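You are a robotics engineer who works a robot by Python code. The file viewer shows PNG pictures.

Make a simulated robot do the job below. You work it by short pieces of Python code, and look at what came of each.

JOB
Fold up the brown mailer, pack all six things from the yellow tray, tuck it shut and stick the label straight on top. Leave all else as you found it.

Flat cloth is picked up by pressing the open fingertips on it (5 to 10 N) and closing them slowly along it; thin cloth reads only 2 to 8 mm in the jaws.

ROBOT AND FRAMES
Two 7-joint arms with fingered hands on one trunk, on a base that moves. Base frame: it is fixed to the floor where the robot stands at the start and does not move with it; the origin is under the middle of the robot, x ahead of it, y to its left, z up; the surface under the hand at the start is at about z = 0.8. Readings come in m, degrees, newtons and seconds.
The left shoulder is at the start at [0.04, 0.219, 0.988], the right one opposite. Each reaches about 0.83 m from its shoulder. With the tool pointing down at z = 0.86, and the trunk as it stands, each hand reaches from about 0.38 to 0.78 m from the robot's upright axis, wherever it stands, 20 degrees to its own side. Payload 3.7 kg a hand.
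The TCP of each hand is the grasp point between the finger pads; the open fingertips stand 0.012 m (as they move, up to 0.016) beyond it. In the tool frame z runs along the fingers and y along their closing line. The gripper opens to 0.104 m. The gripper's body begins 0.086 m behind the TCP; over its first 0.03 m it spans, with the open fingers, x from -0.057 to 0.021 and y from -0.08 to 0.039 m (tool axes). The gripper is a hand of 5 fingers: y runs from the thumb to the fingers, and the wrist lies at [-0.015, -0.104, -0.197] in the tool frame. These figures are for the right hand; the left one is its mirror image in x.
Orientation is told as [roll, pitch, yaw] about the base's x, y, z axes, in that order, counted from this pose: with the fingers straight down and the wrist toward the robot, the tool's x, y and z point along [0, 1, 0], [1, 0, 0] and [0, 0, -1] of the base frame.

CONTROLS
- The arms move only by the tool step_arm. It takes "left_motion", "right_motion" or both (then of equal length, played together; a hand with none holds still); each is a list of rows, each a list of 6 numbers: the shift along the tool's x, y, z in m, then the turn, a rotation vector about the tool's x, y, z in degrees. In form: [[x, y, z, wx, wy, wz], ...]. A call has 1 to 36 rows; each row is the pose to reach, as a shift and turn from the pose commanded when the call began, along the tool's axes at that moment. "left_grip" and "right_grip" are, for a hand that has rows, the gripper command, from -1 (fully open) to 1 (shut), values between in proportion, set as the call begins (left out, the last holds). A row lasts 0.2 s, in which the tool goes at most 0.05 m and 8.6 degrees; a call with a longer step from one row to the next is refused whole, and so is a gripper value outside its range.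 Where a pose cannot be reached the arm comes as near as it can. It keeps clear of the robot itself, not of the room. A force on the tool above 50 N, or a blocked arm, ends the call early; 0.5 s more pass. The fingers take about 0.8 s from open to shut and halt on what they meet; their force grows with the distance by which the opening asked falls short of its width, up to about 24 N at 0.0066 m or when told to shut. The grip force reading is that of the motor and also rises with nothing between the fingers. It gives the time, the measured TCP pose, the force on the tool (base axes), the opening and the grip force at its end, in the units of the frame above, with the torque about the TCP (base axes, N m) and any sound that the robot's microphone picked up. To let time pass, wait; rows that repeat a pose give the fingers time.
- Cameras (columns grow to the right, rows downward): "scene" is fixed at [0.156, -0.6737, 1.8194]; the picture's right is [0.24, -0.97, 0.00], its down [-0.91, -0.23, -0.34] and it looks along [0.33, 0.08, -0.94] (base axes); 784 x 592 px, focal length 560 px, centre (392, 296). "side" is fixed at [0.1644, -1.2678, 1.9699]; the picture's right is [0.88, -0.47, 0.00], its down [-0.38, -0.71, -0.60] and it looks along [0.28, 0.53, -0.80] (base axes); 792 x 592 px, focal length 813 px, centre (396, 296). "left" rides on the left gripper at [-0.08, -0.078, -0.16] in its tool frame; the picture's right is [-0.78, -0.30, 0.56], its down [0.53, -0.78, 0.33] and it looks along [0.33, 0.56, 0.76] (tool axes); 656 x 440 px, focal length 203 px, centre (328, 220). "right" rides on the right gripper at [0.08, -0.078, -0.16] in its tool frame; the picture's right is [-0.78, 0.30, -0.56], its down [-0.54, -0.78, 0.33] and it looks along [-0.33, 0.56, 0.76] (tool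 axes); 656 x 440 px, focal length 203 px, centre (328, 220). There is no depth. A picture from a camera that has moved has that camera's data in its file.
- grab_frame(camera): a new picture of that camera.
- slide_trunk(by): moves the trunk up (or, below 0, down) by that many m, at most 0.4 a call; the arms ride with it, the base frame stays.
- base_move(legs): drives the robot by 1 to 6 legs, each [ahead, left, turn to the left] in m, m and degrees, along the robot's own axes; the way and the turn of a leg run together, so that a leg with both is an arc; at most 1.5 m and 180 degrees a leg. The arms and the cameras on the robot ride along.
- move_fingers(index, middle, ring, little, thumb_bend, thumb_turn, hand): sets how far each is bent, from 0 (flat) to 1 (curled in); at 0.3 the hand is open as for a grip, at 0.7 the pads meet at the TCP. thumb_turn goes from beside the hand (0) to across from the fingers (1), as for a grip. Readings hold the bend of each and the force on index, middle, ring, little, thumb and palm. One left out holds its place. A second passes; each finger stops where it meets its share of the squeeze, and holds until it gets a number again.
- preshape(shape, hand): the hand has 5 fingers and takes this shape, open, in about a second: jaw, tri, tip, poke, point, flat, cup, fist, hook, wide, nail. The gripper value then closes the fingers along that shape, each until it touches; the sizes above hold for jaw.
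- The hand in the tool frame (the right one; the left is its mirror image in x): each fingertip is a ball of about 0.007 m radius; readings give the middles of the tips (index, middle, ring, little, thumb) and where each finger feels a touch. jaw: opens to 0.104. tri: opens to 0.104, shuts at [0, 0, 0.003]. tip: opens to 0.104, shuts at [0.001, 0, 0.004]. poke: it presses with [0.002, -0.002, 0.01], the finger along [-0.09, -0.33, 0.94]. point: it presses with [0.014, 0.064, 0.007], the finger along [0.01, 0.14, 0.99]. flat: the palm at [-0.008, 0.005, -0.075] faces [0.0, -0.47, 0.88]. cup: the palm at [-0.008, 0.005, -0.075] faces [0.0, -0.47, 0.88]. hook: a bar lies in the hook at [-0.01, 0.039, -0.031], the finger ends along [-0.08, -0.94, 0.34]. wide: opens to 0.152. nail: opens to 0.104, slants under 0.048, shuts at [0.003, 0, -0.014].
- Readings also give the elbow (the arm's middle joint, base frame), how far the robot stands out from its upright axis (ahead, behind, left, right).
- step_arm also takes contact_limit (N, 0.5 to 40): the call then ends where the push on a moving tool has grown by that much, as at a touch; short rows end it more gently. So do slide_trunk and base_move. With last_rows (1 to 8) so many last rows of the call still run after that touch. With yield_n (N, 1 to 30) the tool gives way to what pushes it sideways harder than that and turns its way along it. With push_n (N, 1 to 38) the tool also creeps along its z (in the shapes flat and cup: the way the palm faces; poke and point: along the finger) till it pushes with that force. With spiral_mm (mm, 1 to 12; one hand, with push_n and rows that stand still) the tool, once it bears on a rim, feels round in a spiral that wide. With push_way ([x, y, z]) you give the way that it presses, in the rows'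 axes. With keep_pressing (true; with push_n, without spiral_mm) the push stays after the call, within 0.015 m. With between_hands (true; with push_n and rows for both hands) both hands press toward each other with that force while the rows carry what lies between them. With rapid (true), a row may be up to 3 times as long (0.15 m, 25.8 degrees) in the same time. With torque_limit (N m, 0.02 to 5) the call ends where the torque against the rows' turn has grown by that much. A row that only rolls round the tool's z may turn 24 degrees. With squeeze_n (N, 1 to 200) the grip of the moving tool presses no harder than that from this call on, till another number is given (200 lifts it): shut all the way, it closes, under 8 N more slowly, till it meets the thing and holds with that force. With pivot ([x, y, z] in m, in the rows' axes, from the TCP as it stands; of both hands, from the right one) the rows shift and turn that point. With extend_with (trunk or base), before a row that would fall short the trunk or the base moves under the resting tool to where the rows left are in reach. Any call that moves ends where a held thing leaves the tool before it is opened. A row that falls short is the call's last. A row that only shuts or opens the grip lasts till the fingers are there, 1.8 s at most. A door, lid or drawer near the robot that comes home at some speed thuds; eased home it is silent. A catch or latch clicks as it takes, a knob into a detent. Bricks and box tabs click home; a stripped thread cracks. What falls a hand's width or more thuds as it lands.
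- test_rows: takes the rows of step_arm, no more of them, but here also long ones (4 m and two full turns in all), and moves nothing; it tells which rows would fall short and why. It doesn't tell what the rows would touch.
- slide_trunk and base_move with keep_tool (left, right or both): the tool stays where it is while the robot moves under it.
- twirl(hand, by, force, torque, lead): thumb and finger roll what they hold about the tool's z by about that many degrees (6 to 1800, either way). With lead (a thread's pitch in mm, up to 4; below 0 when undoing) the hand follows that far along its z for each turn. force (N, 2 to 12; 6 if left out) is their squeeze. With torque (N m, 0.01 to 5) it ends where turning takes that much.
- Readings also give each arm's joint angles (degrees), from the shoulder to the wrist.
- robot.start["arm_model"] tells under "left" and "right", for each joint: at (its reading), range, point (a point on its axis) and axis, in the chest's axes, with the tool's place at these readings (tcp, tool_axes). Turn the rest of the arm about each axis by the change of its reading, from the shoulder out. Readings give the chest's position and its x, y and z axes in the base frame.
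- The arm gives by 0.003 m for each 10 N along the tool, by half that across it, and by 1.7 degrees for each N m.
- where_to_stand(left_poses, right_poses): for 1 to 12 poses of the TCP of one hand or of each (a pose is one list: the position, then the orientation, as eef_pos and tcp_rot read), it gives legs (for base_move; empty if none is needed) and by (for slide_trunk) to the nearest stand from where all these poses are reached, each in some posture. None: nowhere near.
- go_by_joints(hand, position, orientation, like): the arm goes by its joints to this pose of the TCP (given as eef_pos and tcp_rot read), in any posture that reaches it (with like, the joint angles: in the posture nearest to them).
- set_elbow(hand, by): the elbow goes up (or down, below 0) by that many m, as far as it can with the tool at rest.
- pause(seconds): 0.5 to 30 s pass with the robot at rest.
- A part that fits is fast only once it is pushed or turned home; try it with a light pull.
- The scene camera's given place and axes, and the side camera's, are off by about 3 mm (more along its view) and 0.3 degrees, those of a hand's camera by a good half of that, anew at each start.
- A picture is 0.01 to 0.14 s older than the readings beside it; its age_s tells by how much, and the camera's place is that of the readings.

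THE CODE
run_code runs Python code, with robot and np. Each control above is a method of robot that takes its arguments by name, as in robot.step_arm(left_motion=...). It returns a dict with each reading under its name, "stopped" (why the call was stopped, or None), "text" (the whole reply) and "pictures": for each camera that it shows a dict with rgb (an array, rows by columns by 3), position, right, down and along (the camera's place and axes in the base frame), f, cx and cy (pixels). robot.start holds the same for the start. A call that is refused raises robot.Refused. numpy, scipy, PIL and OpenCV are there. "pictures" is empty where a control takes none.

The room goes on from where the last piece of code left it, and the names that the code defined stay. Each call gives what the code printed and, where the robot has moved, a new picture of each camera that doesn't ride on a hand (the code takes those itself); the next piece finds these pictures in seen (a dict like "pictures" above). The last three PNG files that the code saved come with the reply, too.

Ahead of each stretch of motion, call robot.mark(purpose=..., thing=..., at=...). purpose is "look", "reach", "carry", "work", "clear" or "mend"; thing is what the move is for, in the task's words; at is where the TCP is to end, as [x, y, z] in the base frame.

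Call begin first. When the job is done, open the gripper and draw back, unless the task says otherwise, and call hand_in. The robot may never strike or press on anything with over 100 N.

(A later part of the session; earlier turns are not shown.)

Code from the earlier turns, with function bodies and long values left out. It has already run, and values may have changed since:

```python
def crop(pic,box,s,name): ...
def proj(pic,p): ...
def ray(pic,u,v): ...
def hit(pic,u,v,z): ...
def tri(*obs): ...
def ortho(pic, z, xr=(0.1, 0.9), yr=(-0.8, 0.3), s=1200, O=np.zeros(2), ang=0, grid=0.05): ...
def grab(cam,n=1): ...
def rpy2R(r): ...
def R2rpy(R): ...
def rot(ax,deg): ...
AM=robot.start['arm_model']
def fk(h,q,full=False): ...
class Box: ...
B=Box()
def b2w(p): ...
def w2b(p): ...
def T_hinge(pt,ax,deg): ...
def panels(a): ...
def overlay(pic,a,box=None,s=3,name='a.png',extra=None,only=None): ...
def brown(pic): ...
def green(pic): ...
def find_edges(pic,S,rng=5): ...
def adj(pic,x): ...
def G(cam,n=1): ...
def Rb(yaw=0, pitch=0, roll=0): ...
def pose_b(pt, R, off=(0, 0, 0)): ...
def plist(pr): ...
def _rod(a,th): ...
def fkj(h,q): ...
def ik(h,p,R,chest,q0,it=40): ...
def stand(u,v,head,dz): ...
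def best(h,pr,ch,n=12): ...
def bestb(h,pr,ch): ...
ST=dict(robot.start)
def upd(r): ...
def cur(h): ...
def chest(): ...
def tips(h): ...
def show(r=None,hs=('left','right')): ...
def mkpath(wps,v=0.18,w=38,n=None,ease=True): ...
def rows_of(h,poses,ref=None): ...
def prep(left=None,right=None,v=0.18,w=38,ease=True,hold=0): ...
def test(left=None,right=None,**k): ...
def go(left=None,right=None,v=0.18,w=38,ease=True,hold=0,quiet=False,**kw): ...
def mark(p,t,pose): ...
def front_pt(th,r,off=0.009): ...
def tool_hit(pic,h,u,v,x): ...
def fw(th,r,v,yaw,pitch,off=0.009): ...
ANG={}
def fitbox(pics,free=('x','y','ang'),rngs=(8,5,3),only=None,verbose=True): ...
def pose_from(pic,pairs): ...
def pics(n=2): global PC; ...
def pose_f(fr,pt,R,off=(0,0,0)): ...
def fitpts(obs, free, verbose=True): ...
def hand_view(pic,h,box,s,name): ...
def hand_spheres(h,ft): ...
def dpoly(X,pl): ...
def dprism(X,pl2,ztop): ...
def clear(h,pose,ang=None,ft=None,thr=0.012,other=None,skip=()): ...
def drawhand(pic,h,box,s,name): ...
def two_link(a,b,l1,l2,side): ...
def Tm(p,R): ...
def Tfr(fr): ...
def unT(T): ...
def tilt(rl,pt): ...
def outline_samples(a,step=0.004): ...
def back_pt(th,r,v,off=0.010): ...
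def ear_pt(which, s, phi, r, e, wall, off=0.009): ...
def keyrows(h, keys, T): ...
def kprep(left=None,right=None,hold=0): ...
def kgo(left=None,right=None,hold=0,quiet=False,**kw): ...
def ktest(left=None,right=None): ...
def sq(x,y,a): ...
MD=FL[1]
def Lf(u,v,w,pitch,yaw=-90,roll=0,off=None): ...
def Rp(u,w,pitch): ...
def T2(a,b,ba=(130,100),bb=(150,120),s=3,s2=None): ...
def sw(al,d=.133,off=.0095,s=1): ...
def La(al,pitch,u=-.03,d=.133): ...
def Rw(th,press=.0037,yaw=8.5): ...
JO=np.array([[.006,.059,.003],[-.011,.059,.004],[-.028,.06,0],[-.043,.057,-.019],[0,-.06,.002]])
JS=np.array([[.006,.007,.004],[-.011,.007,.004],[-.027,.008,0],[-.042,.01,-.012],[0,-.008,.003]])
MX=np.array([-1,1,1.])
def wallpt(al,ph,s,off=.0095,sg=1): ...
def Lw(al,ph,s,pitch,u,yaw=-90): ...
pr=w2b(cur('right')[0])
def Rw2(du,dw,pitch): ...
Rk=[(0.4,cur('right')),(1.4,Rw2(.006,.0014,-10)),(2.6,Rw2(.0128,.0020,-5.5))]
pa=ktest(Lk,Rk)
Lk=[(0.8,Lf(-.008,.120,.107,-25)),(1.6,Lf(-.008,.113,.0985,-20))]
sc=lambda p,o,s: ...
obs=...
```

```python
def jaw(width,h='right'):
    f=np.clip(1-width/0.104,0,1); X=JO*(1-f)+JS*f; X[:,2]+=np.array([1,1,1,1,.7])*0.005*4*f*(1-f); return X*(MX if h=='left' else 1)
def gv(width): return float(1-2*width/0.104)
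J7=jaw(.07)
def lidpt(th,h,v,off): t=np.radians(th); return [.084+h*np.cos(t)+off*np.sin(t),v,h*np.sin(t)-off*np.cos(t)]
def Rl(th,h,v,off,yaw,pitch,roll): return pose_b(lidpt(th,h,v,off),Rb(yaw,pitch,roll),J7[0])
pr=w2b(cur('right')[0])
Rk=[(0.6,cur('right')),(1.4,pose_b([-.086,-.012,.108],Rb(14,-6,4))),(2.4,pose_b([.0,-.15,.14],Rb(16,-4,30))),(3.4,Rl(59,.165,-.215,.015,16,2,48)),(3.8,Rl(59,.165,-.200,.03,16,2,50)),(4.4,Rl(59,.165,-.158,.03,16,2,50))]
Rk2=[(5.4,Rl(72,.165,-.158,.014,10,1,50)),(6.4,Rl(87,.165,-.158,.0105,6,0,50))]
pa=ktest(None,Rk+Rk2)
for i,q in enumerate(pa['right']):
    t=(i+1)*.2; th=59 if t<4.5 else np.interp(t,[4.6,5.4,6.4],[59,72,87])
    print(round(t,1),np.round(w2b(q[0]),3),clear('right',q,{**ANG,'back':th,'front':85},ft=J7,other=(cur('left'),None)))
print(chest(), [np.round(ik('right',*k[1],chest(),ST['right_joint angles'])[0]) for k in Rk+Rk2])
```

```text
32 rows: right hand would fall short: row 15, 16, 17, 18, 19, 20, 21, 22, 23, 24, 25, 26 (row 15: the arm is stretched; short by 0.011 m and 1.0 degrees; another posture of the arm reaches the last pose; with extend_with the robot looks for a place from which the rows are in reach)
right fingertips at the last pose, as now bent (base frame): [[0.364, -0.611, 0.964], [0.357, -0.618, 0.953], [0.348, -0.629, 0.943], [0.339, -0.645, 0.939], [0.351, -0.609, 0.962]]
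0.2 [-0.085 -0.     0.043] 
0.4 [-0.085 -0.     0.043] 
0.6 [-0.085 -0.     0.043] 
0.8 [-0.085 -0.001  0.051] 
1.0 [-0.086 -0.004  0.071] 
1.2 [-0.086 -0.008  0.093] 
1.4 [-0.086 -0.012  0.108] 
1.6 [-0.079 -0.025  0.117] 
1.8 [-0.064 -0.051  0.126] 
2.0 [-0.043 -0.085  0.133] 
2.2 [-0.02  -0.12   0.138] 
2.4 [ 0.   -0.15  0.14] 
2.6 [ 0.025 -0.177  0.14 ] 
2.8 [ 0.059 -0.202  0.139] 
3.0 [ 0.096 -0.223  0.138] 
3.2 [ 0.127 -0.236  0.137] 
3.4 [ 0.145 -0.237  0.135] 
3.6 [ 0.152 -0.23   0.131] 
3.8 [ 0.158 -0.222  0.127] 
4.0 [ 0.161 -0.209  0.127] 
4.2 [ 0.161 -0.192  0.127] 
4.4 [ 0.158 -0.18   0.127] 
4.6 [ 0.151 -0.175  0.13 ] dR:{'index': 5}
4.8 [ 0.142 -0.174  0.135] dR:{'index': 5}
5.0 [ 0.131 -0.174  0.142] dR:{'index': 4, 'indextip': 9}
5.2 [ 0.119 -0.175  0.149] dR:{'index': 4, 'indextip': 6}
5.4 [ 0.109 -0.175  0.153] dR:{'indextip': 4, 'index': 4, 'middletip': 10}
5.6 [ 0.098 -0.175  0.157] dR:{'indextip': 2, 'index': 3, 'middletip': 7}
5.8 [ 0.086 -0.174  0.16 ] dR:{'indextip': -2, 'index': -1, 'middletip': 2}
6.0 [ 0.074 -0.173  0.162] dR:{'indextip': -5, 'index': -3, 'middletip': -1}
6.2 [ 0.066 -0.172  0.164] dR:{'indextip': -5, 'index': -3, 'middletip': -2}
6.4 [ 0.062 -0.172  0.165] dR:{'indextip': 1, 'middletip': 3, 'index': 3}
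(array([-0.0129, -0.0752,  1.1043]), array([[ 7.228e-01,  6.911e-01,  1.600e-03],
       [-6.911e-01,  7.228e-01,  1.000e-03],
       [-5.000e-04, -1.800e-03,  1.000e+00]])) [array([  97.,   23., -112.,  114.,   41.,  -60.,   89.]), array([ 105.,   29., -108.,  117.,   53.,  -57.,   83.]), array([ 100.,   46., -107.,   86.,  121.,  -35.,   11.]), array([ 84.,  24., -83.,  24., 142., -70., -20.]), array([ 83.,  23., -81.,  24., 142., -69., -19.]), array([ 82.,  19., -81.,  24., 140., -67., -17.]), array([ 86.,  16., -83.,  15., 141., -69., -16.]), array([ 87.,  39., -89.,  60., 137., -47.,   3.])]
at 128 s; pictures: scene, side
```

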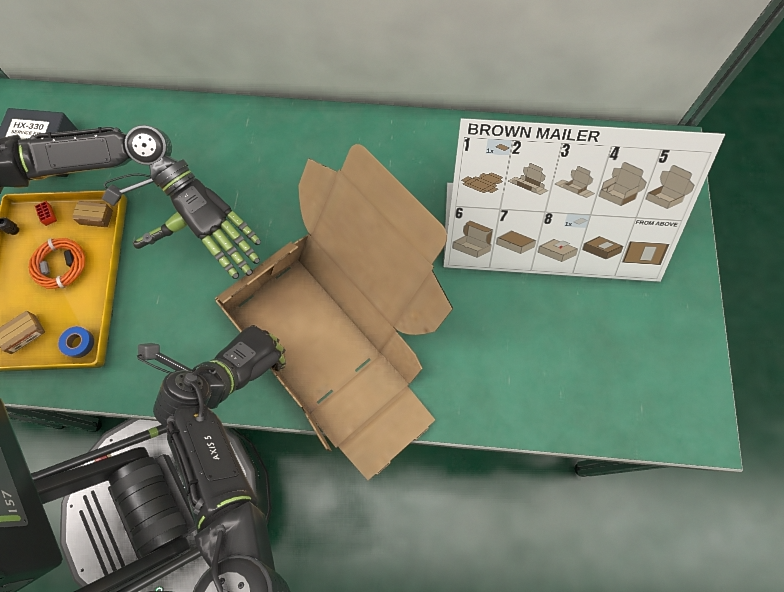

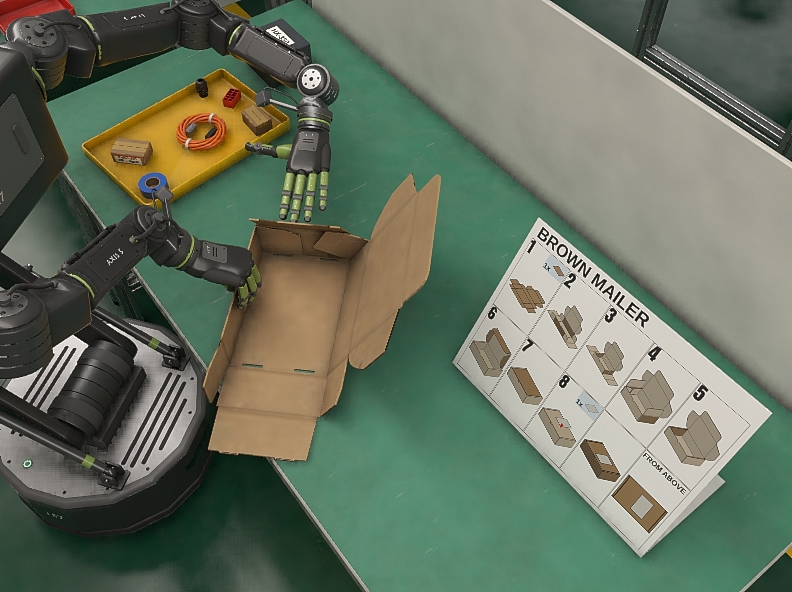

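```python
def wristd(h,pose):
    m=np.array([1 if h=='right' else -1,1,1.]); W=pose[0]+pose[1]@(np.array([-.015,-.104,-.197])*m); c,R=chest(); S=c+R@np.array([.04,(.219 if h=='left' else -.219),0]); return round(float(np.linalg.norm(W-S)),3)
print([wristd('right',k[1]) for k in Rk+Rk2])
Y,PIT,RO=28,-4,55
Rk=[(0.6,cur('right')),(1.4,pose_b([-.086,-.012,.108],Rb(15,-6,5))),(2.4,pose_b([.0,-.15,.135],Rb(22,-5,32))),(3.3,Rl(59,.155,-.205,.008,Y,PIT,RO)),(3.7,Rl(59,.155,-.192,.028,Y,PIT,RO)),(4.3,Rl(59,.155,-.158,.034,Y,PIT,RO))]
Rk2=[(5.3,Rl(72,.158,-.156,.019,Y-8,PIT+2,RO)),(6.3,Rl(87,.160,-.156,.0115,Y-16,0,RO))]
print([wristd('right',k[1]) for k in Rk+Rk2])
pa=ktest(None,Rk+Rk2)
for i,q in enumerate(pa['right']):
    t=(i+1)*.2; th=59 if t<4.3 else np.interp(t,[4.3,5.3,6.3],[59,72,87])
    if t>2.5: print(round(t,1),np.round(w2b(q[0]),3),clear('right',q,{**ANG,'back':th,'front':85},ft=J7,other=(cur('left'),None)))
```

```text
[0.366, 0.352, 0.473, 0.686, 0.696, 0.682, 0.609, 0.547]
[0.366, 0.353, 0.49, 0.708, 0.72, 0.714, 0.646, 0.576]
31 rows: right hand would fall short: row 15, 16, 17, 18, 19, 20, 21, 22, 23, 24, 25, 26, 27, 28 (row 15: the arm is stretched; short by 0.038 m and 5.0 degrees; another posture of the arm reaches the last pose; with extend_with the robot looks for a place from which the rows are in reach)
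right fingertips at the last pose, as now bent (base frame): [[0.366, -0.614, 0.958], [0.36, -0.62, 0.947], [0.351, -0.632, 0.936], [0.345, -0.648, 0.93], [0.352, -0.613, 0.956]]
2.6 [ 0.027 -0.178  0.134] 
2.8 [ 0.063 -0.204  0.133] 
3.0 [ 0.101 -0.224  0.131] 
3.2 [ 0.129 -0.233  0.128] 
3.4 [ 0.142 -0.228  0.124] 
3.6 [ 0.15  -0.221  0.118] 
3.8 [ 0.157 -0.214  0.115] 
4.0 [ 0.161 -0.201  0.114] 
4.2 [ 0.16  -0.189  0.113] 
4.4 [ 0.156 -0.182  0.114] 
4.6 [ 0.149 -0.179  0.118] 
4.8 [ 0.14  -0.178  0.126] 
5.0 [ 0.129 -0.179  0.134] 
5.2 [ 0.119 -0.179  0.141] dR:{'indextip': 11}
5.4 [ 0.109 -0.178  0.145] dR:{'indextip': 8, 'index': 10}
5.6 [ 0.097 -0.177  0.149] dR:{'indextip': 4, 'index': 7, 'middletip': 10}
5.8 [ 0.084 -0.176  0.153] dR:{'indextip': -1, 'index': 2, 'middletip': 5}
6.0 [ 0.073 -0.175  0.157] dR:{'indextip': -3, 'index': 0, 'middletip': 1}
6.2 [ 0.066 -0.174  0.158] dR:{'indextip': -1, 'middletip': 2, 'index': 2}
at 128 s; pictures: scene, side
```

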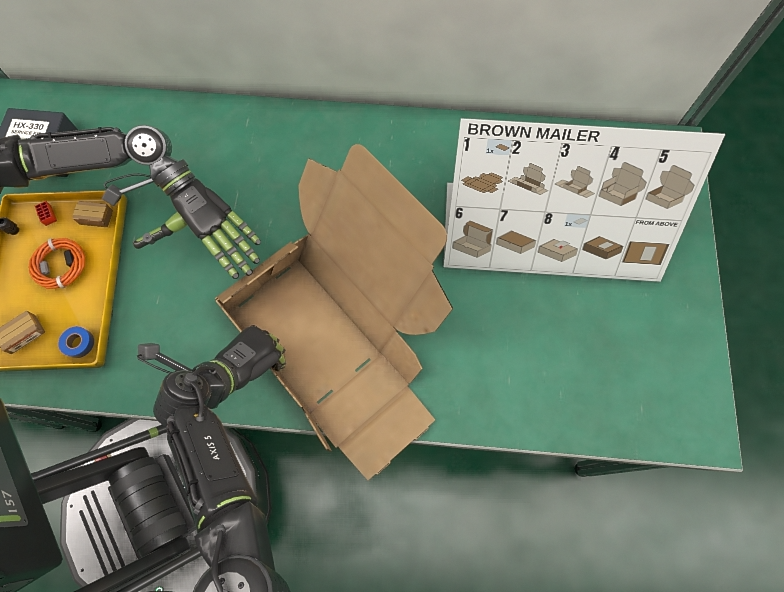

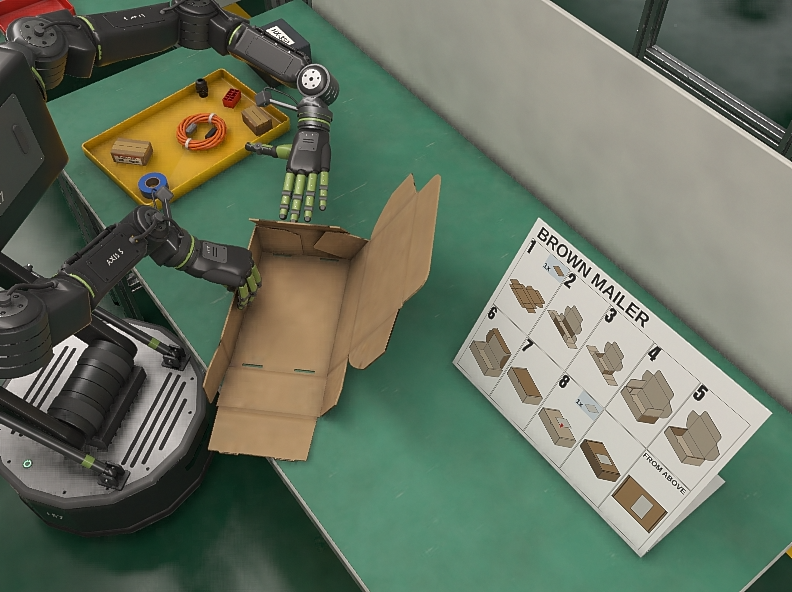

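```python
Y,PIT,RO=2,0,50
Rk=[(0.6,cur('right')),(1.4,pose_b([-.086,-.012,.108],Rb(11,-5,5))),(2.4,pose_b([.0,-.15,.14],Rb(5,-2,30))),(3.3,Rl(59,.16,-.207,.008,Y,PIT,RO)),(3.7,Rl(59,.16,-.194,.028,Y,PIT,RO)),(4.3,Rl(59,.16,-.156,.034,Y,PIT,RO))]
Rk2=[(5.3,Rl(72,.162,-.154,.019,Y+2,PIT,RO)),(6.3,Rl(87,.164,-.154,.0115,Y+4,0,RO))]
print([wristd('right',k[1]) for k in Rk+Rk2])
pa=ktest(None,Rk+Rk2)
for i,q in enumerate(pa['right']):
    t=(i+1)*.2; th=59 if t<4.3 else np.interp(t,[4.3,5.3,6.3],[59,72,87])
    if t>2.5: print(round(t,1),np.round(w2b(q[0]),3),clear('right',q,{**ANG,'back':th,'front':85},ft=J7,other=(cur('left'),None)))
print([np.round(ik('right',*k[1],chest(),ST['right_joint angles'])[0]) for k in Rk+Rk2])
```

```text
[0.366, 0.354, 0.452, 0.617, 0.629, 0.623, 0.586, 0.547]
31 rows: right hand would fall short: row 17, 18, 19, 20, 21, 22, 23 (row 17: the arm is stretched; short by 0.014 m and 0.0 degrees; another posture of the arm reaches the last pose; with extend_with the robot looks for a place from which the rows are in reach)
right fingertips at the last pose, as now bent (base frame): [[0.368, -0.609, 0.963], [0.361, -0.616, 0.952], [0.351, -0.627, 0.942], [0.343, -0.643, 0.938], [0.355, -0.606, 0.961]]
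2.6 [ 0.025 -0.175  0.14 ] 
2.8 [ 0.061 -0.198  0.138] 
3.0 [ 0.096 -0.214  0.137] 
3.2 [ 0.124 -0.22   0.135] 
3.4 [ 0.136 -0.215  0.131] 
3.6 [ 0.145 -0.208  0.125] 
3.8 [ 0.152 -0.201  0.122] 
4.0 [ 0.156 -0.186  0.121] 
4.2 [ 0.155 -0.172  0.12 ] dR:{'index': 12}
4.4 [ 0.152 -0.165  0.121] dR:{'index': 8}
4.6 [ 0.145 -0.163  0.125] dR:{'index': 6}
4.8 [ 0.136 -0.163  0.132] dR:{'index': 6}
5.0 [ 0.126 -0.165  0.14 ] dR:{'index': 4}
5.2 [ 0.116 -0.166  0.146] dR:{'index': 3, 'indextip': 11}
5.4 [ 0.106 -0.167  0.151] dR:{'index': 2, 'indextip': 8}
5.6 [ 0.094 -0.167  0.155] dR:{'index': 1, 'indextip': 4, 'middletip': 8}
5.8 [ 0.081 -0.167  0.159] dR:{'index': -1, 'indextip': -1, 'middletip': 3}
6.0 [ 0.071 -0.168  0.162] dR:{'indextip': -3, 'index': -2, 'middletip': 0}
6.2 [ 0.064 -0.168  0.163] dR:{'indextip': -2, 'index': 1, 'middletip': 1}
[array([  97.,   23., -112.,  114.,   41.,  -60.,   89.]), array([ 104.,   28., -108.,  117.,   54.,  -59.,   85.]), array([ 105.,   47., -112.,   92.,  105.,  -31.,   36.]), array([ 84.,  18., -81.,  13., 140., -64., -16.]), array([ 81.,  21., -79.,  24., 137., -57., -11.]), array([ 81.,  17., -78.,  21., 134., -55., -10.]), array([ 84.,  28., -85.,  41., 136., -52.,  -2.]), array([ 87.,  39., -89.,  61., 136., -47.,   3.])]
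at 128 s; pictures: scene, side
```

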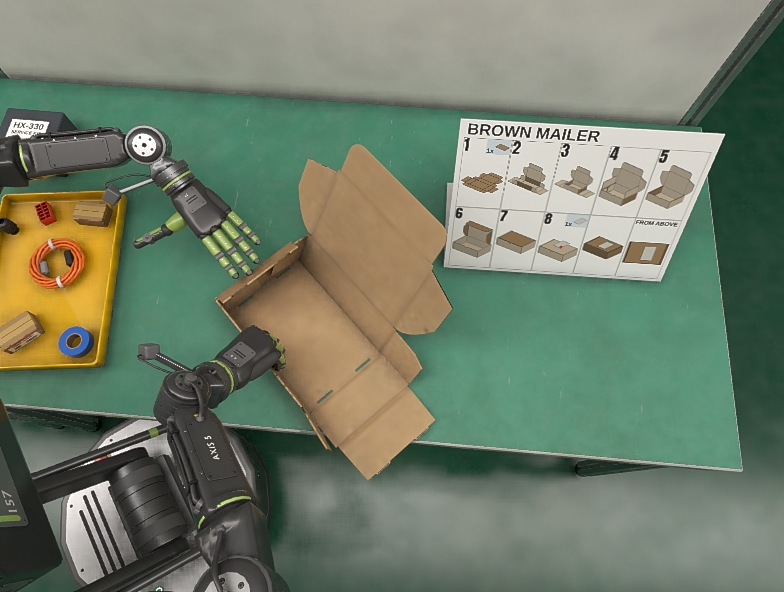

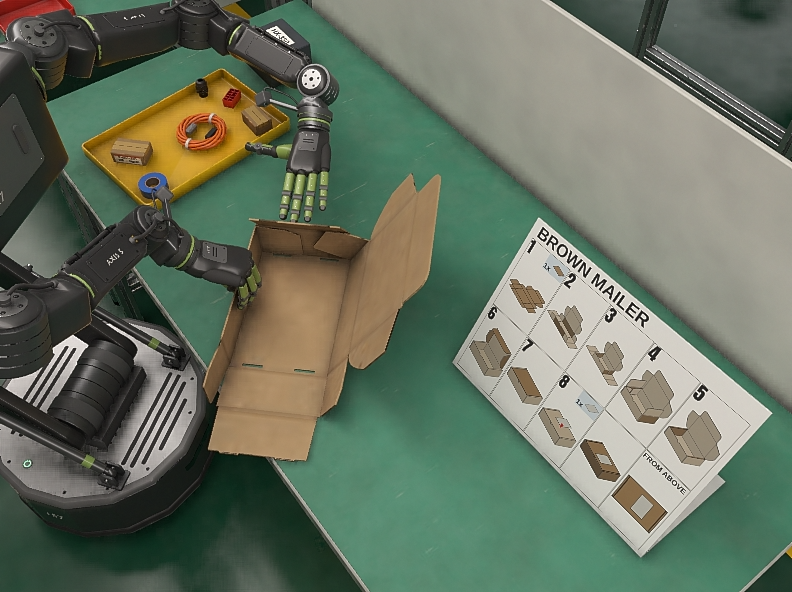

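```python
Y,PIT,RO=-9,0,58
Rk=[(0.6,cur('right')),(1.4,pose_b([-.086,-.012,.108],Rb(10,-5,5))),(2.4,pose_b([.0,-.15,.135],Rb(0,-2,34))),(3.3,Rl(59,.145,-.204,.006,Y,PIT,RO)),(3.7,Rl(59,.145,-.191,.024,Y,PIT,RO)),(4.3,Rl(59,.145,-.152,.033,Y+1,PIT,RO))]
Rk2=[(5.3,Rl(72,.15,-.152,.019,-1,PIT,RO)),(6.3,Rl(87,.153,-.152,.0115,6,0,RO))]
print([wristd('right',k[1]) for k in Rk+Rk2])
pa=ktest(None,Rk+Rk2)
for i,q in enumerate(pa['right']):
    t=(i+1)*.2; th=59 if t<4.3 else np.interp(t,[4.3,5.3,6.3],[59,72,87])
    if t>1.3: print(round(t,1),np.round(w2b(q[0]),3),clear('right',q,{**ANG,'back':th,'front':85},ft=J7,other=(cur('left'),None)))
```

```text
[0.366, 0.354, 0.443, 0.575, 0.586, 0.587, 0.571, 0.554]
31 rows: every row is in reach
right fingertips at the last pose, as now bent (base frame): [[0.369, -0.607, 0.951], [0.362, -0.612, 0.939], [0.353, -0.622, 0.927], [0.345, -0.637, 0.92], [0.355, -0.604, 0.949]]
1.4 [-0.086 -0.012  0.108] 
1.6 [-0.079 -0.025  0.116] 
1.8 [-0.063 -0.052  0.123] 
2.0 [-0.041 -0.087  0.129] 
2.2 [-0.019 -0.121  0.134] 
2.4 [ 0.    -0.15   0.135] 
2.6 [ 0.023 -0.173  0.134] 
2.8 [ 0.056 -0.192  0.131] 
3.0 [ 0.088 -0.205  0.127] 
3.2 [ 0.114 -0.209  0.122] 
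3.4 [ 0.125 -0.204  0.118] dR:{'indextip': 11}
3.6 [ 0.133 -0.197  0.113] 
3.8 [ 0.139 -0.189  0.11 ] 
4.0 [ 0.144 -0.174  0.108] 
4.2 [ 0.145 -0.16   0.106] dR:{'index': 9}
4.4 [ 0.142 -0.154  0.107] dR:{'index': 6}
4.6 [ 0.136 -0.153  0.111] dR:{'index': 6}
4.8 [ 0.128 -0.155  0.119] dR:{'index': 5}
5.0 [ 0.119 -0.158  0.126] dR:{'index': 4}
5.2 [ 0.11  -0.16   0.133] dR:{'index': 3, 'indextip': 11}
5.4 [ 0.102 -0.162  0.138] dR:{'index': 3, 'indextip': 8}
5.6 [ 0.091 -0.163  0.142] dR:{'index': 3, 'indextip': 4, 'middletip': 8}
5.8 [ 0.079 -0.164  0.146] dR:{'indextip': 0, 'index': 1, 'middletip': 3}
6.0 [ 0.07  -0.165  0.149] dR:{'indextip': -3, 'index': -1, 'middletip': 0}
6.2 [ 0.064 -0.166  0.151] dR:{'indextip': -1, 'middletip': 1, 'index': 1}
at 128 s; pictures: scene, side
```

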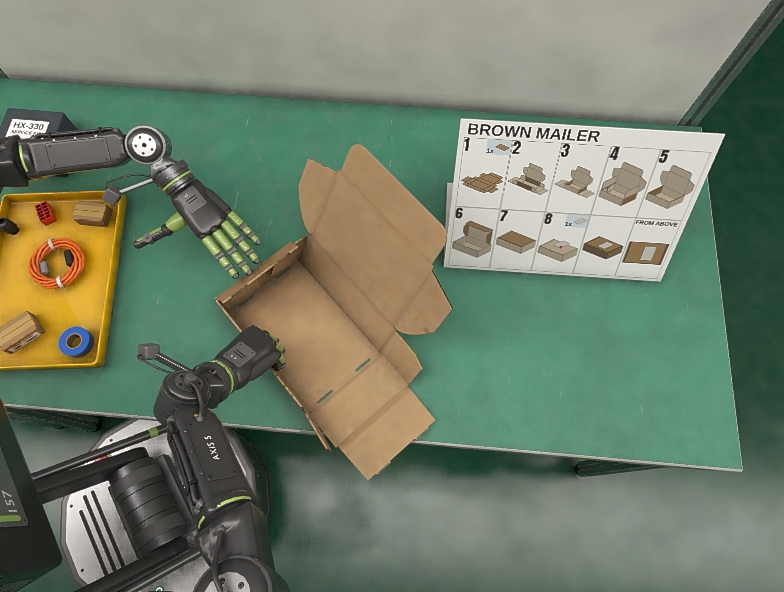

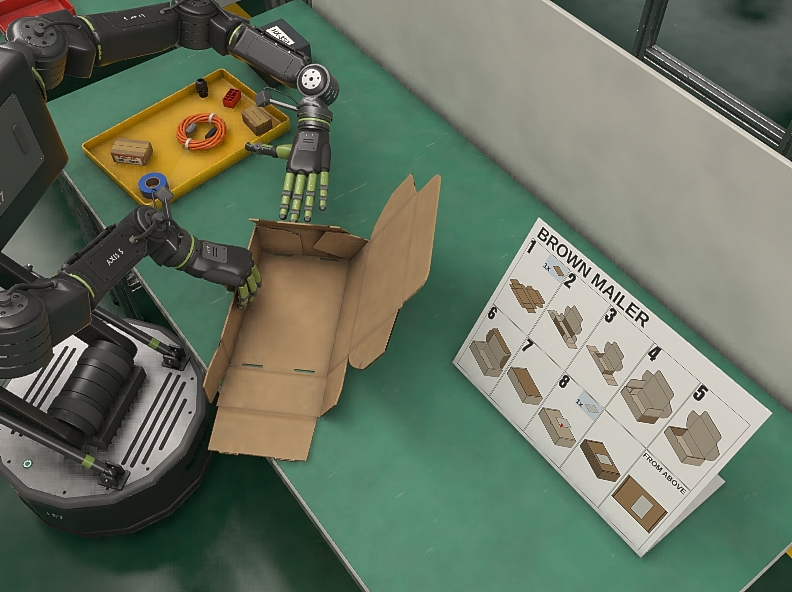

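```python
mark('reach','brown mailer: lid (to hold the back wall upright)',Rk[-1][1])
r=kgo(None,Rk[:3],right_grip=gv(.07)); show(hs=('left',)); print(np.round(tips('left')[1],4), ST['right_fingertips'])
pics(2)
fitbox([PC['scene'],PC['side']],('x','y','ang'),(5,3),only=['oR','iR','slotR1','slotR-1','slotL1','slotL-1'])
fitbox([PC['scene'],PC['side']],('front','back','lid'),(10,8,5,3),only=['front','efR','back','lid','tuck','dL','dR','ebR'])
overlay(PC['scene'],ANG,(170,130,490,490),3,'a.png'); overlay(PC['side'],ANG,(180,140,470,470),3.4,'b.png')
```

```text
stopped: None | t 134.1 | []
   ["right joints allow a turn about the tool's z of: [140.0, -100.0]"]
right tcp_b [ 0.0017 -0.1498  0.1303] rpy_b [33.7 -1.2 -1.2] F_b [ 0.5 -0.2  0.7] w 0.0685 ff [0.1, 0.1, 0.1, 0.1, 0.0, 0.0] q [  97.   49. -103.   94.   93.  -33.   48.]
left tcp_b [-0.0186  0.2072  0.0453] rpy_b [  0.2 -20.9 -89.9] F_b [-1.4  3.1  3.6] w 0.1685 ff [0.0, 4.2, 0.0, 0.1, 0.1, 0.0] q [ 63.  59. -69.  82. 133. -62. -77.]
[-0.0083  0.1135  0.1019] [[0.0063, 0.0425, 0.0041], [-0.0112, 0.0419, 0.003], [-0.0283, 0.0433, -0.0001], [-0.0415, 0.0427, -0.0128], [0.0001, -0.0423, 0.003]]
O [ 0.4004 -0.4359  0.8025] ang -34.52 {'front': 89, 'efL': 90, 'efR': -8, 'back': 59.4, 'lid': -0.6, 'dL': np.float64(2.4), 'ebL': np.float64(99.8), 'oL': np.float64(89.9), 'iL': np.float64(38.4)} n [32, 26] med 0.13
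O [ 0.4004 -0.4359  0.8025] ang -34.52 {'front': np.float64(87.1), 'efL': 90, 'efR': -8, 'back': np.float64(60.1), 'lid': np.float64(-1.4), 'dL': np.float64(2.4), 'ebL': np.float64(99.8), 'oL': np.float64(89.9), 'iL': np.float64(38.4)} n [229, 195] med 0.22
at 134 s; pictures: scene, side, a.png, b.png
```

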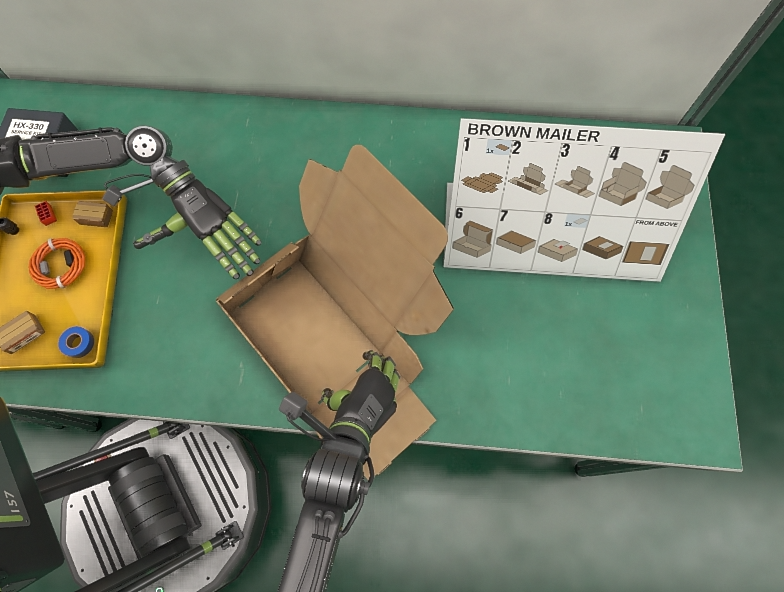

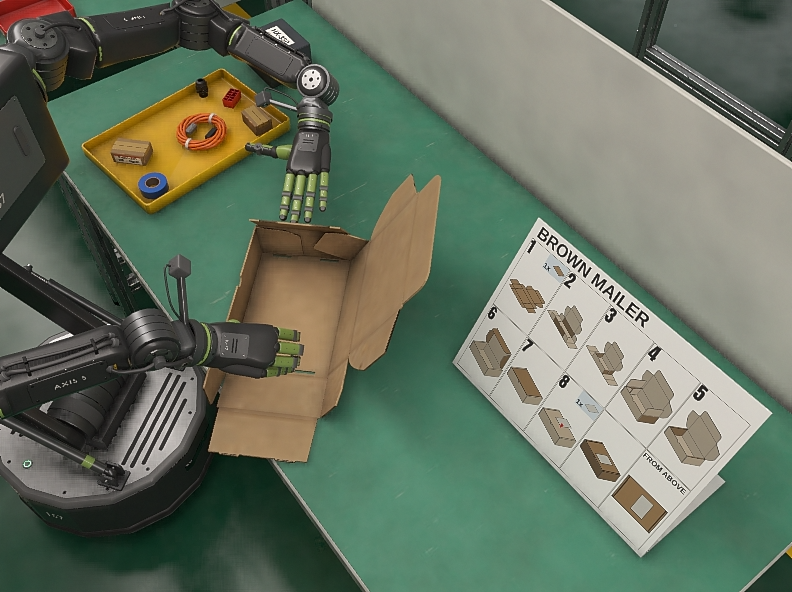

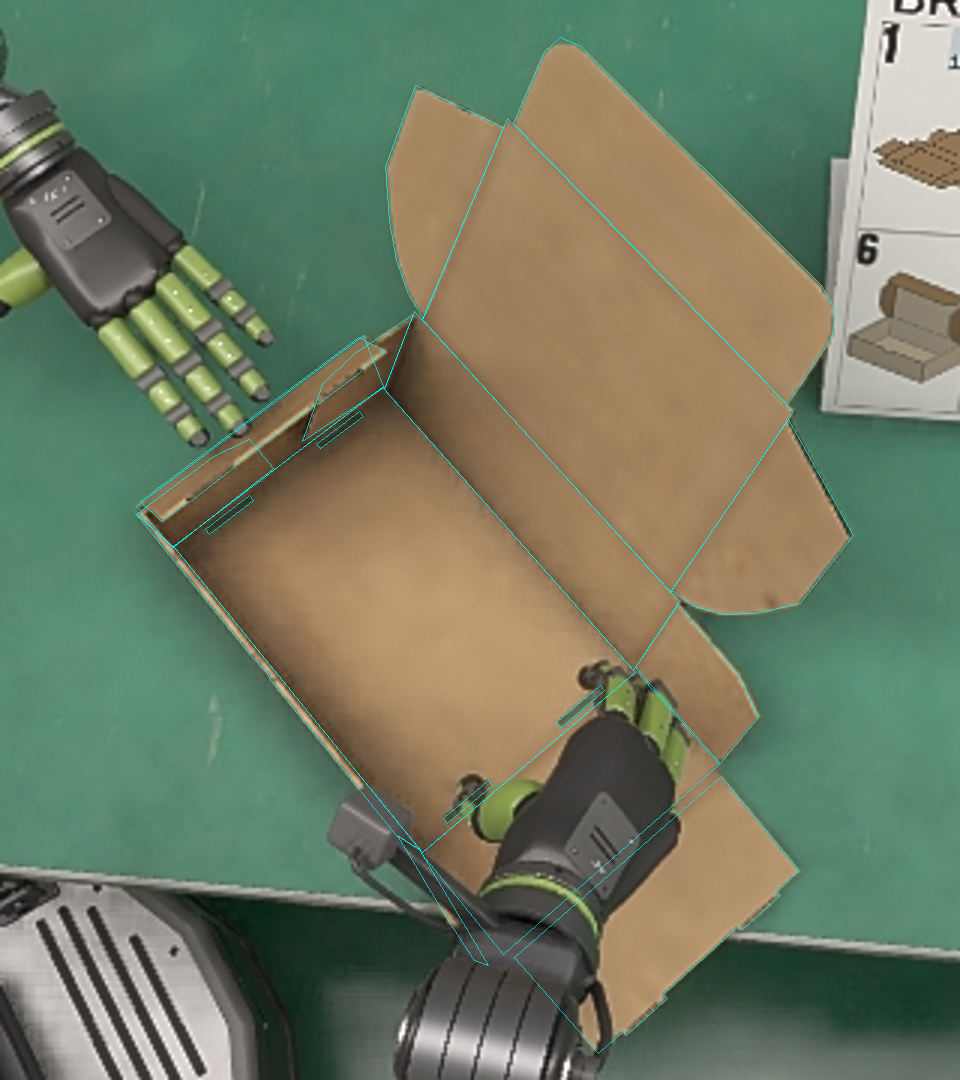

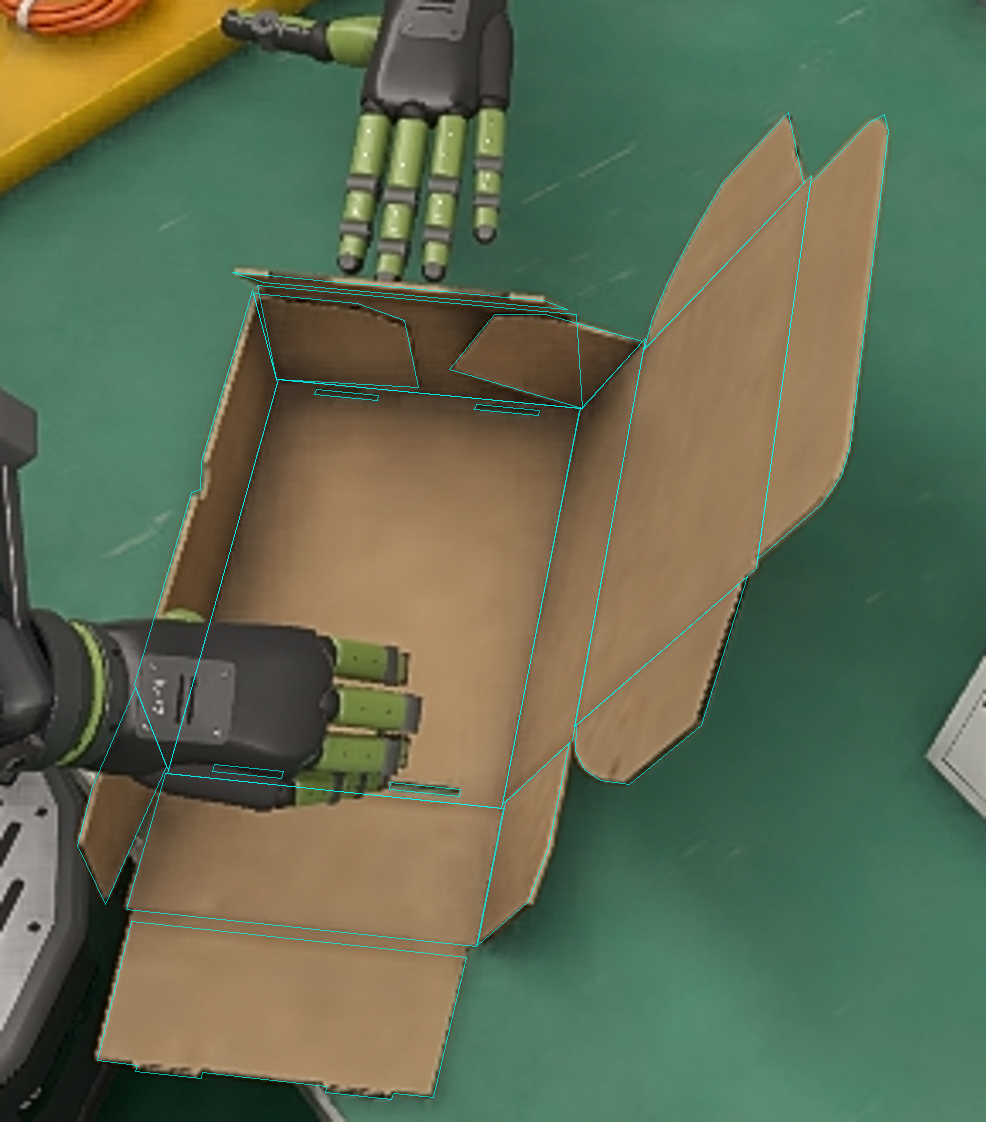

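```python
J7=np.array(ST['right_fingertips'])
Rk=[(1.0,Rl(59.5,.145,-.205,.006,Y,PIT,RO)),(1.4,Rl(59.5,.145,-.191,.024,Y,PIT,RO)),(2.0,Rl(59.5,.145,-.152,.032,Y+1,PIT,RO)),(3.4,Rl(76,.15,-.152,.017,0,PIT,RO))]
pa=ktest(None,Rk)
mark('work','brown mailer: back wall',Rk[-1][1])
r=kgo(None,Rk); show(hs=('left',)); print(np.round(tips('left')[1],4))
pics(2); ANG['back']=73
fitbox([PC['scene'],PC['side']],('x','y','ang'),(8,5,3),only=['oR','iR','slotR1','slotR-1','slotL1','slotL-1','front'])
fitbox([PC['scene'],PC['side']],('front','back','lid'),(10,8,5,3),only=['front','efR','back','lid','tuck','dL','dR','ebR'])
overlay(PC['scene'],ANG,(170,130,490,490),3,'a.png'); overlay(PC['side'],ANG,(180,120,470,470),3.2,'b.png')
```

```text
17 rows: every row is in reach
right fingertips at the last pose, as now bent (base frame): [[0.425, -0.64, 0.945], [0.42, -0.648, 0.931], [0.414, -0.658, 0.918], [0.404, -0.673, 0.913], [0.353, -0.595, 0.941]]
stopped: None | t 138.5 | []
   ["right joints allow a turn about the tool's z of: [70.0, -30.0]"]
right tcp_b [ 0.0936 -0.1609  0.1401] rpy_b [58.2  0.3 -0.6] F_b [ 0.2 -0.5  0.4] w 0.0685 ff [0.1, 0.1, 0.0, 0.1, 0.0, 0.0] q [ 76.  35. -75.  55. 130. -44.   7.]
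left tcp_b [-0.0201  0.2093  0.0451] rpy_b [  0.1 -20.8 -89.8] F_b [-1.   3.1  2.7] w 0.1685 ff [0.1, 4.1, 0.0, 0.1, 0.0, 0.0] q [ 63.  59. -69.  82. 133. -62. -77.]
[-0.0096  0.1155  0.1015]
O [ 0.4006 -0.4359  0.8025] ang -34.59 {'front': np.float64(87.1), 'efL': 90, 'efR': -8, 'back': 73, 'lid': np.float64(-1.4), 'dL': np.float64(2.4), 'ebL': np.float64(99.8), 'oL': np.float64(89.9), 'iL': np.float64(38.4)} n [57, 71] med 0.15
O [ 0.4006 -0.4359  0.8025] ang -34.59 {'front': np.float64(87.0), 'efL': 90, 'efR': -8, 'back': np.float64(75.7), 'lid': np.float64(-2.5), 'dL': np.float64(2.4), 'ebL': np.float64(99.8), 'oL': np.float64(89.9), 'iL': np.float64(38.4)} n [211, 165] med 0.22
at 139 s; pictures: scene, side, a.png, b.png
```

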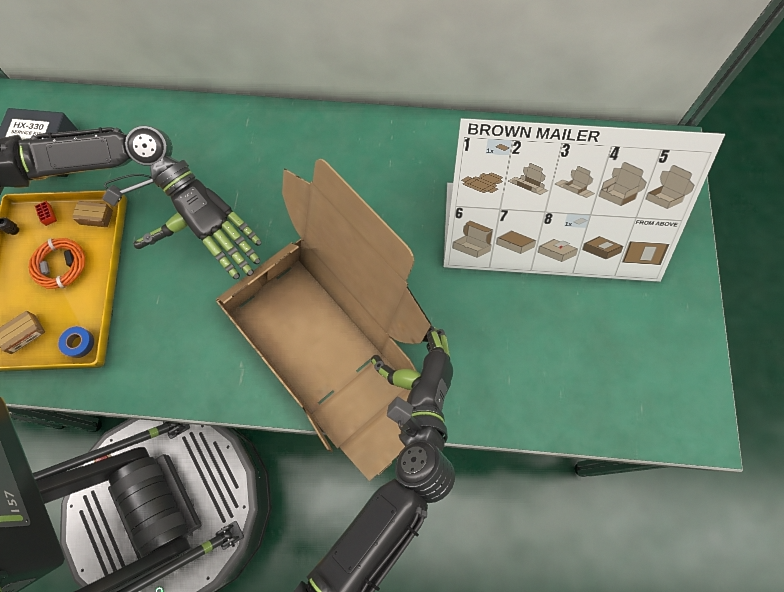

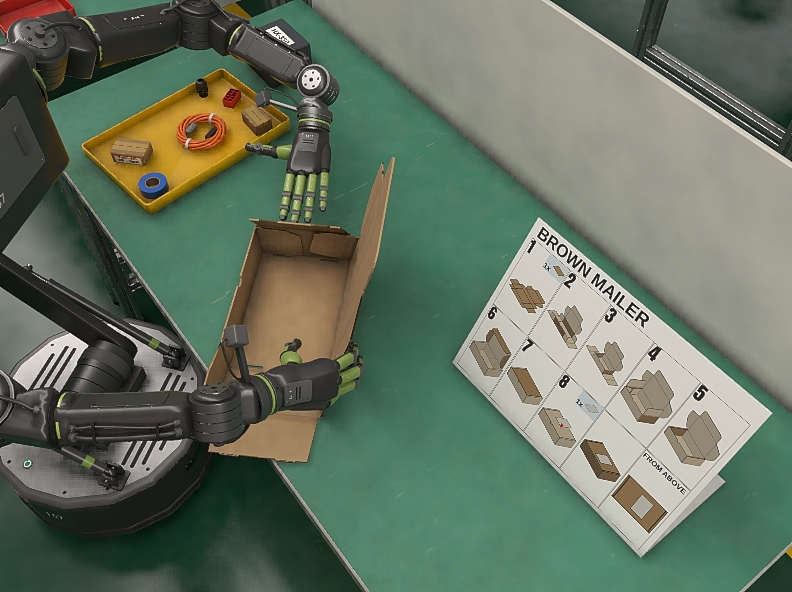

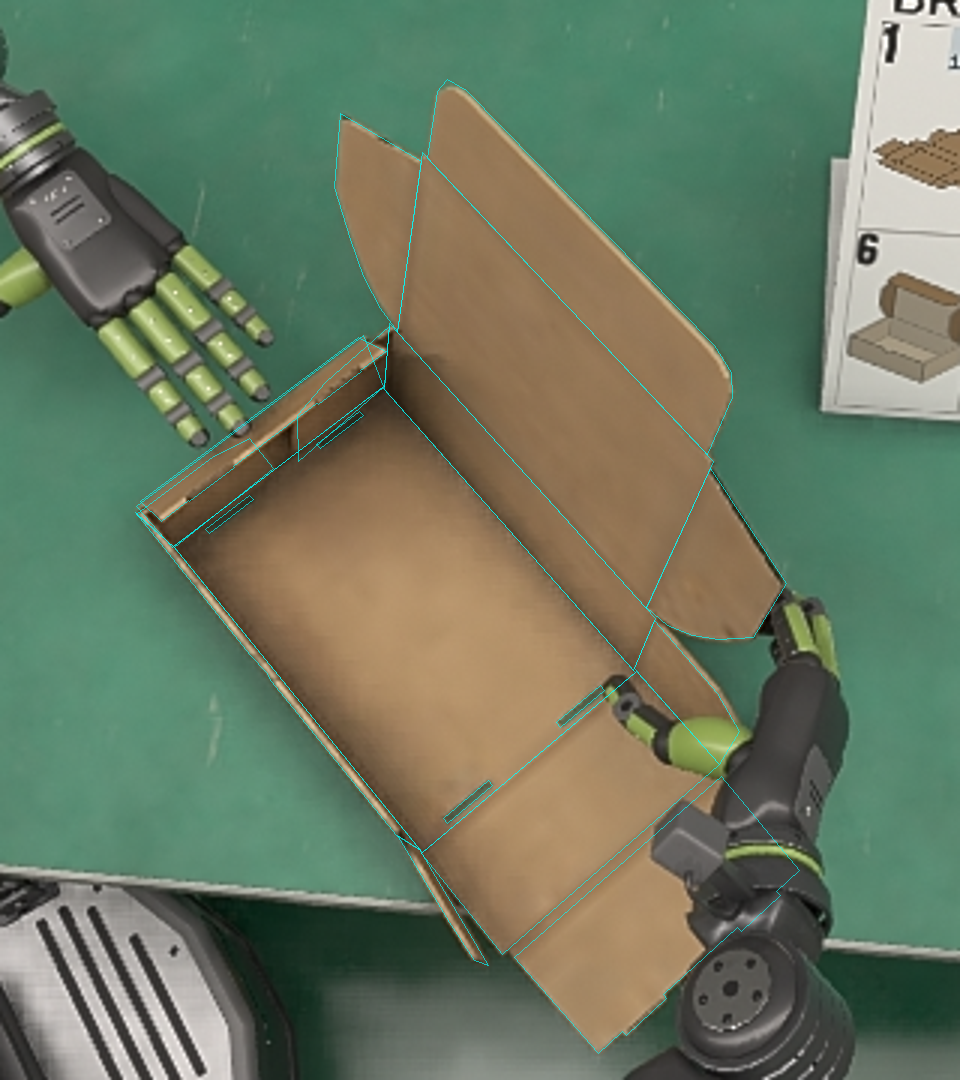

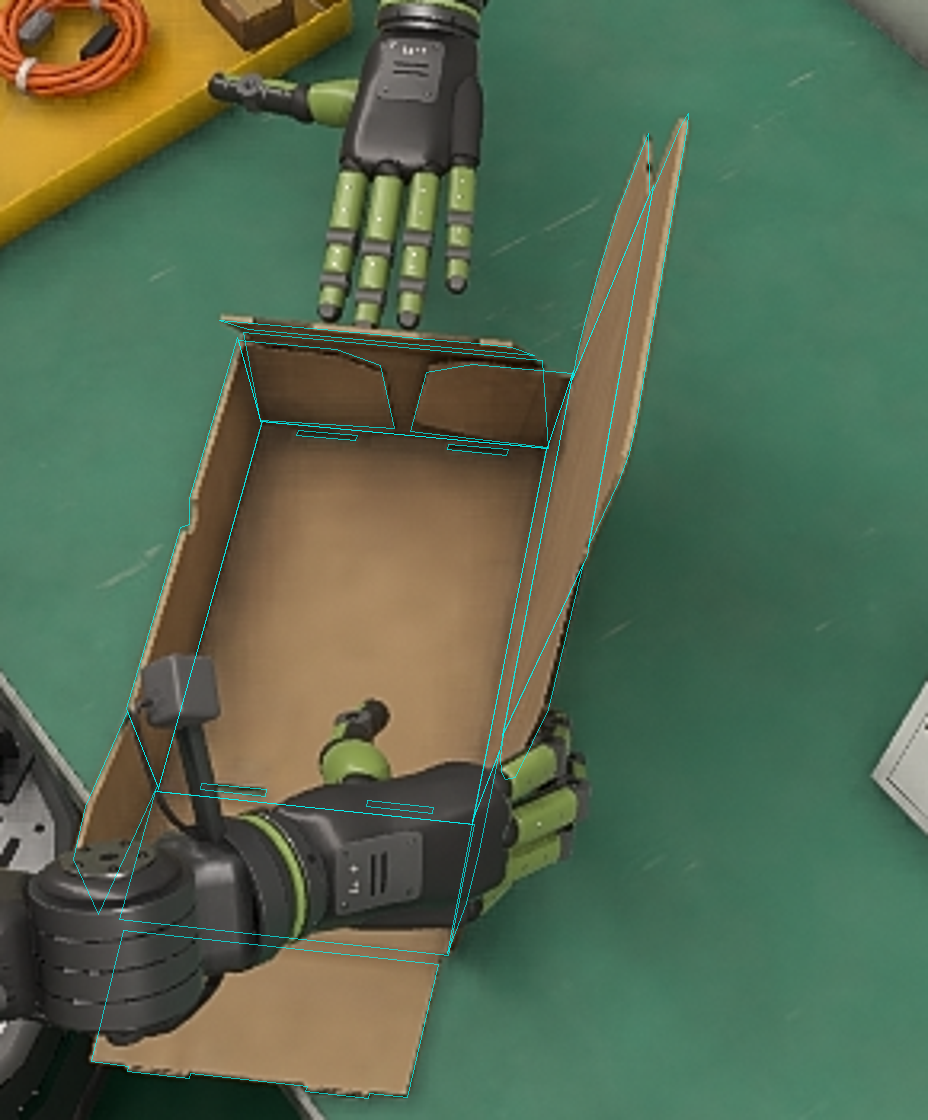

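```python
pl,Rl_=cur('left'); nom=w2b(pl+Rl_@MD); act=tips('left')[1]; print(nom,act)
def Ld(v,w,pitch): return Lf(nom[0],v+nom[1]-act[1],w+nom[2]-act[2],pitch,-89.8)
Rk=[(1.2,Rl(87,.153,-.152,.0115,6,0,RO))]
Lk=[(1.0,cur('left')),(2.0,Ld(.1085,.092,-20.3)),(3.0,Ld(.106,.0825,-19.5))]
mark('work','brown mailer: left inner wall',Lk[-1][1])
r=kgo(Lk,Rk,hold=1); print(np.round(tips('left'),4),ST['left_touch'])
pics(2); ANG.update(back=87,lid=0,iL=90,ebL=90)
fitbox([PC['scene'],PC['side']],('x','y','ang'),(8,5,3),only=['oR','iR','slotR1','slotR-1','front'])
fitbox([PC['scene'],PC['side']],('front','back','lid'),(6,5,3),only=['front','efR','back','lid','tuck','dL','dR','ebR'])
overlay(PC['scene'],ANG,(170,130,420,420),4,'a.png'); overlay(PC['side'],ANG,(200,120,440,400),4,'b.png'); overlay(PC['right'],ANG,(0,0,656,440),1.6,'c.png')
```

```text
[-0.00897422  0.11640463  0.10186885] [-0.00986796  0.11540312  0.10149709]
stopped: None | t 142.0 | []
   ["left joints allow a turn about the tool's z of: [120.0, -40.0]", "right joints allow a turn about the tool's z of: [90.0, -40.0]"]
left tcp_b [-0.0192  0.1987  0.032 ] rpy_b [  0.  -20.3 -90.2] F_b [-0.8  1.   7.1] w 0.1686 ff [1.1, 5.2, 0.4, 0.0, 0.1, 0.0] q [ 62.  57. -69.  81. 131. -61. -78.]
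right tcp_b [ 0.0619 -0.1642  0.1491] rpy_b [58.  -0.2  6.6] F_b [-0.1  0.3 -0.6] w 0.0687 ff [0.2, 0.0, 0.1, 0.0, 0.0, 0.1] q [ 76.  38. -74.  58. 134. -51.   2.]
[[-0.0315  0.1171  0.0882]
 [-0.0091  0.1037  0.0922]
 [ 0.0124  0.1156  0.0887]
 [ 0.0348  0.1402  0.093 ]
 [-0.1261  0.2734  0.1004]] [[-0.0118, 0.0968, -0.0183], [0.0096, 0.1101, -0.0186], [0.0322, 0.0989, -0.0185], None, None]
O [ 0.3979 -0.4383  0.8025] ang -35.37 {'front': np.float64(87.0), 'efL': 90, 'efR': -8, 'back': 87, 'lid': 0, 'dL': np.float64(2.4), 'ebL': 90, 'oL': np.float64(89.9), 'iL': 90} n [62, 70] med 0.17
O [ 0.3979 -0.4383  0.8025] ang -35.37 {'front': np.float64(87.0), 'efL': 90, 'efR': -8, 'back': np.float64(85.3), 'lid': np.float64(-0.6), 'dL': np.float64(2.4), 'ebL': 90, 'oL': np.float64(89.9), 'iL': 90} n [200, 57] med 0.16
at 142 s; pictures: scene, side, a.png, b.png, c.png
```

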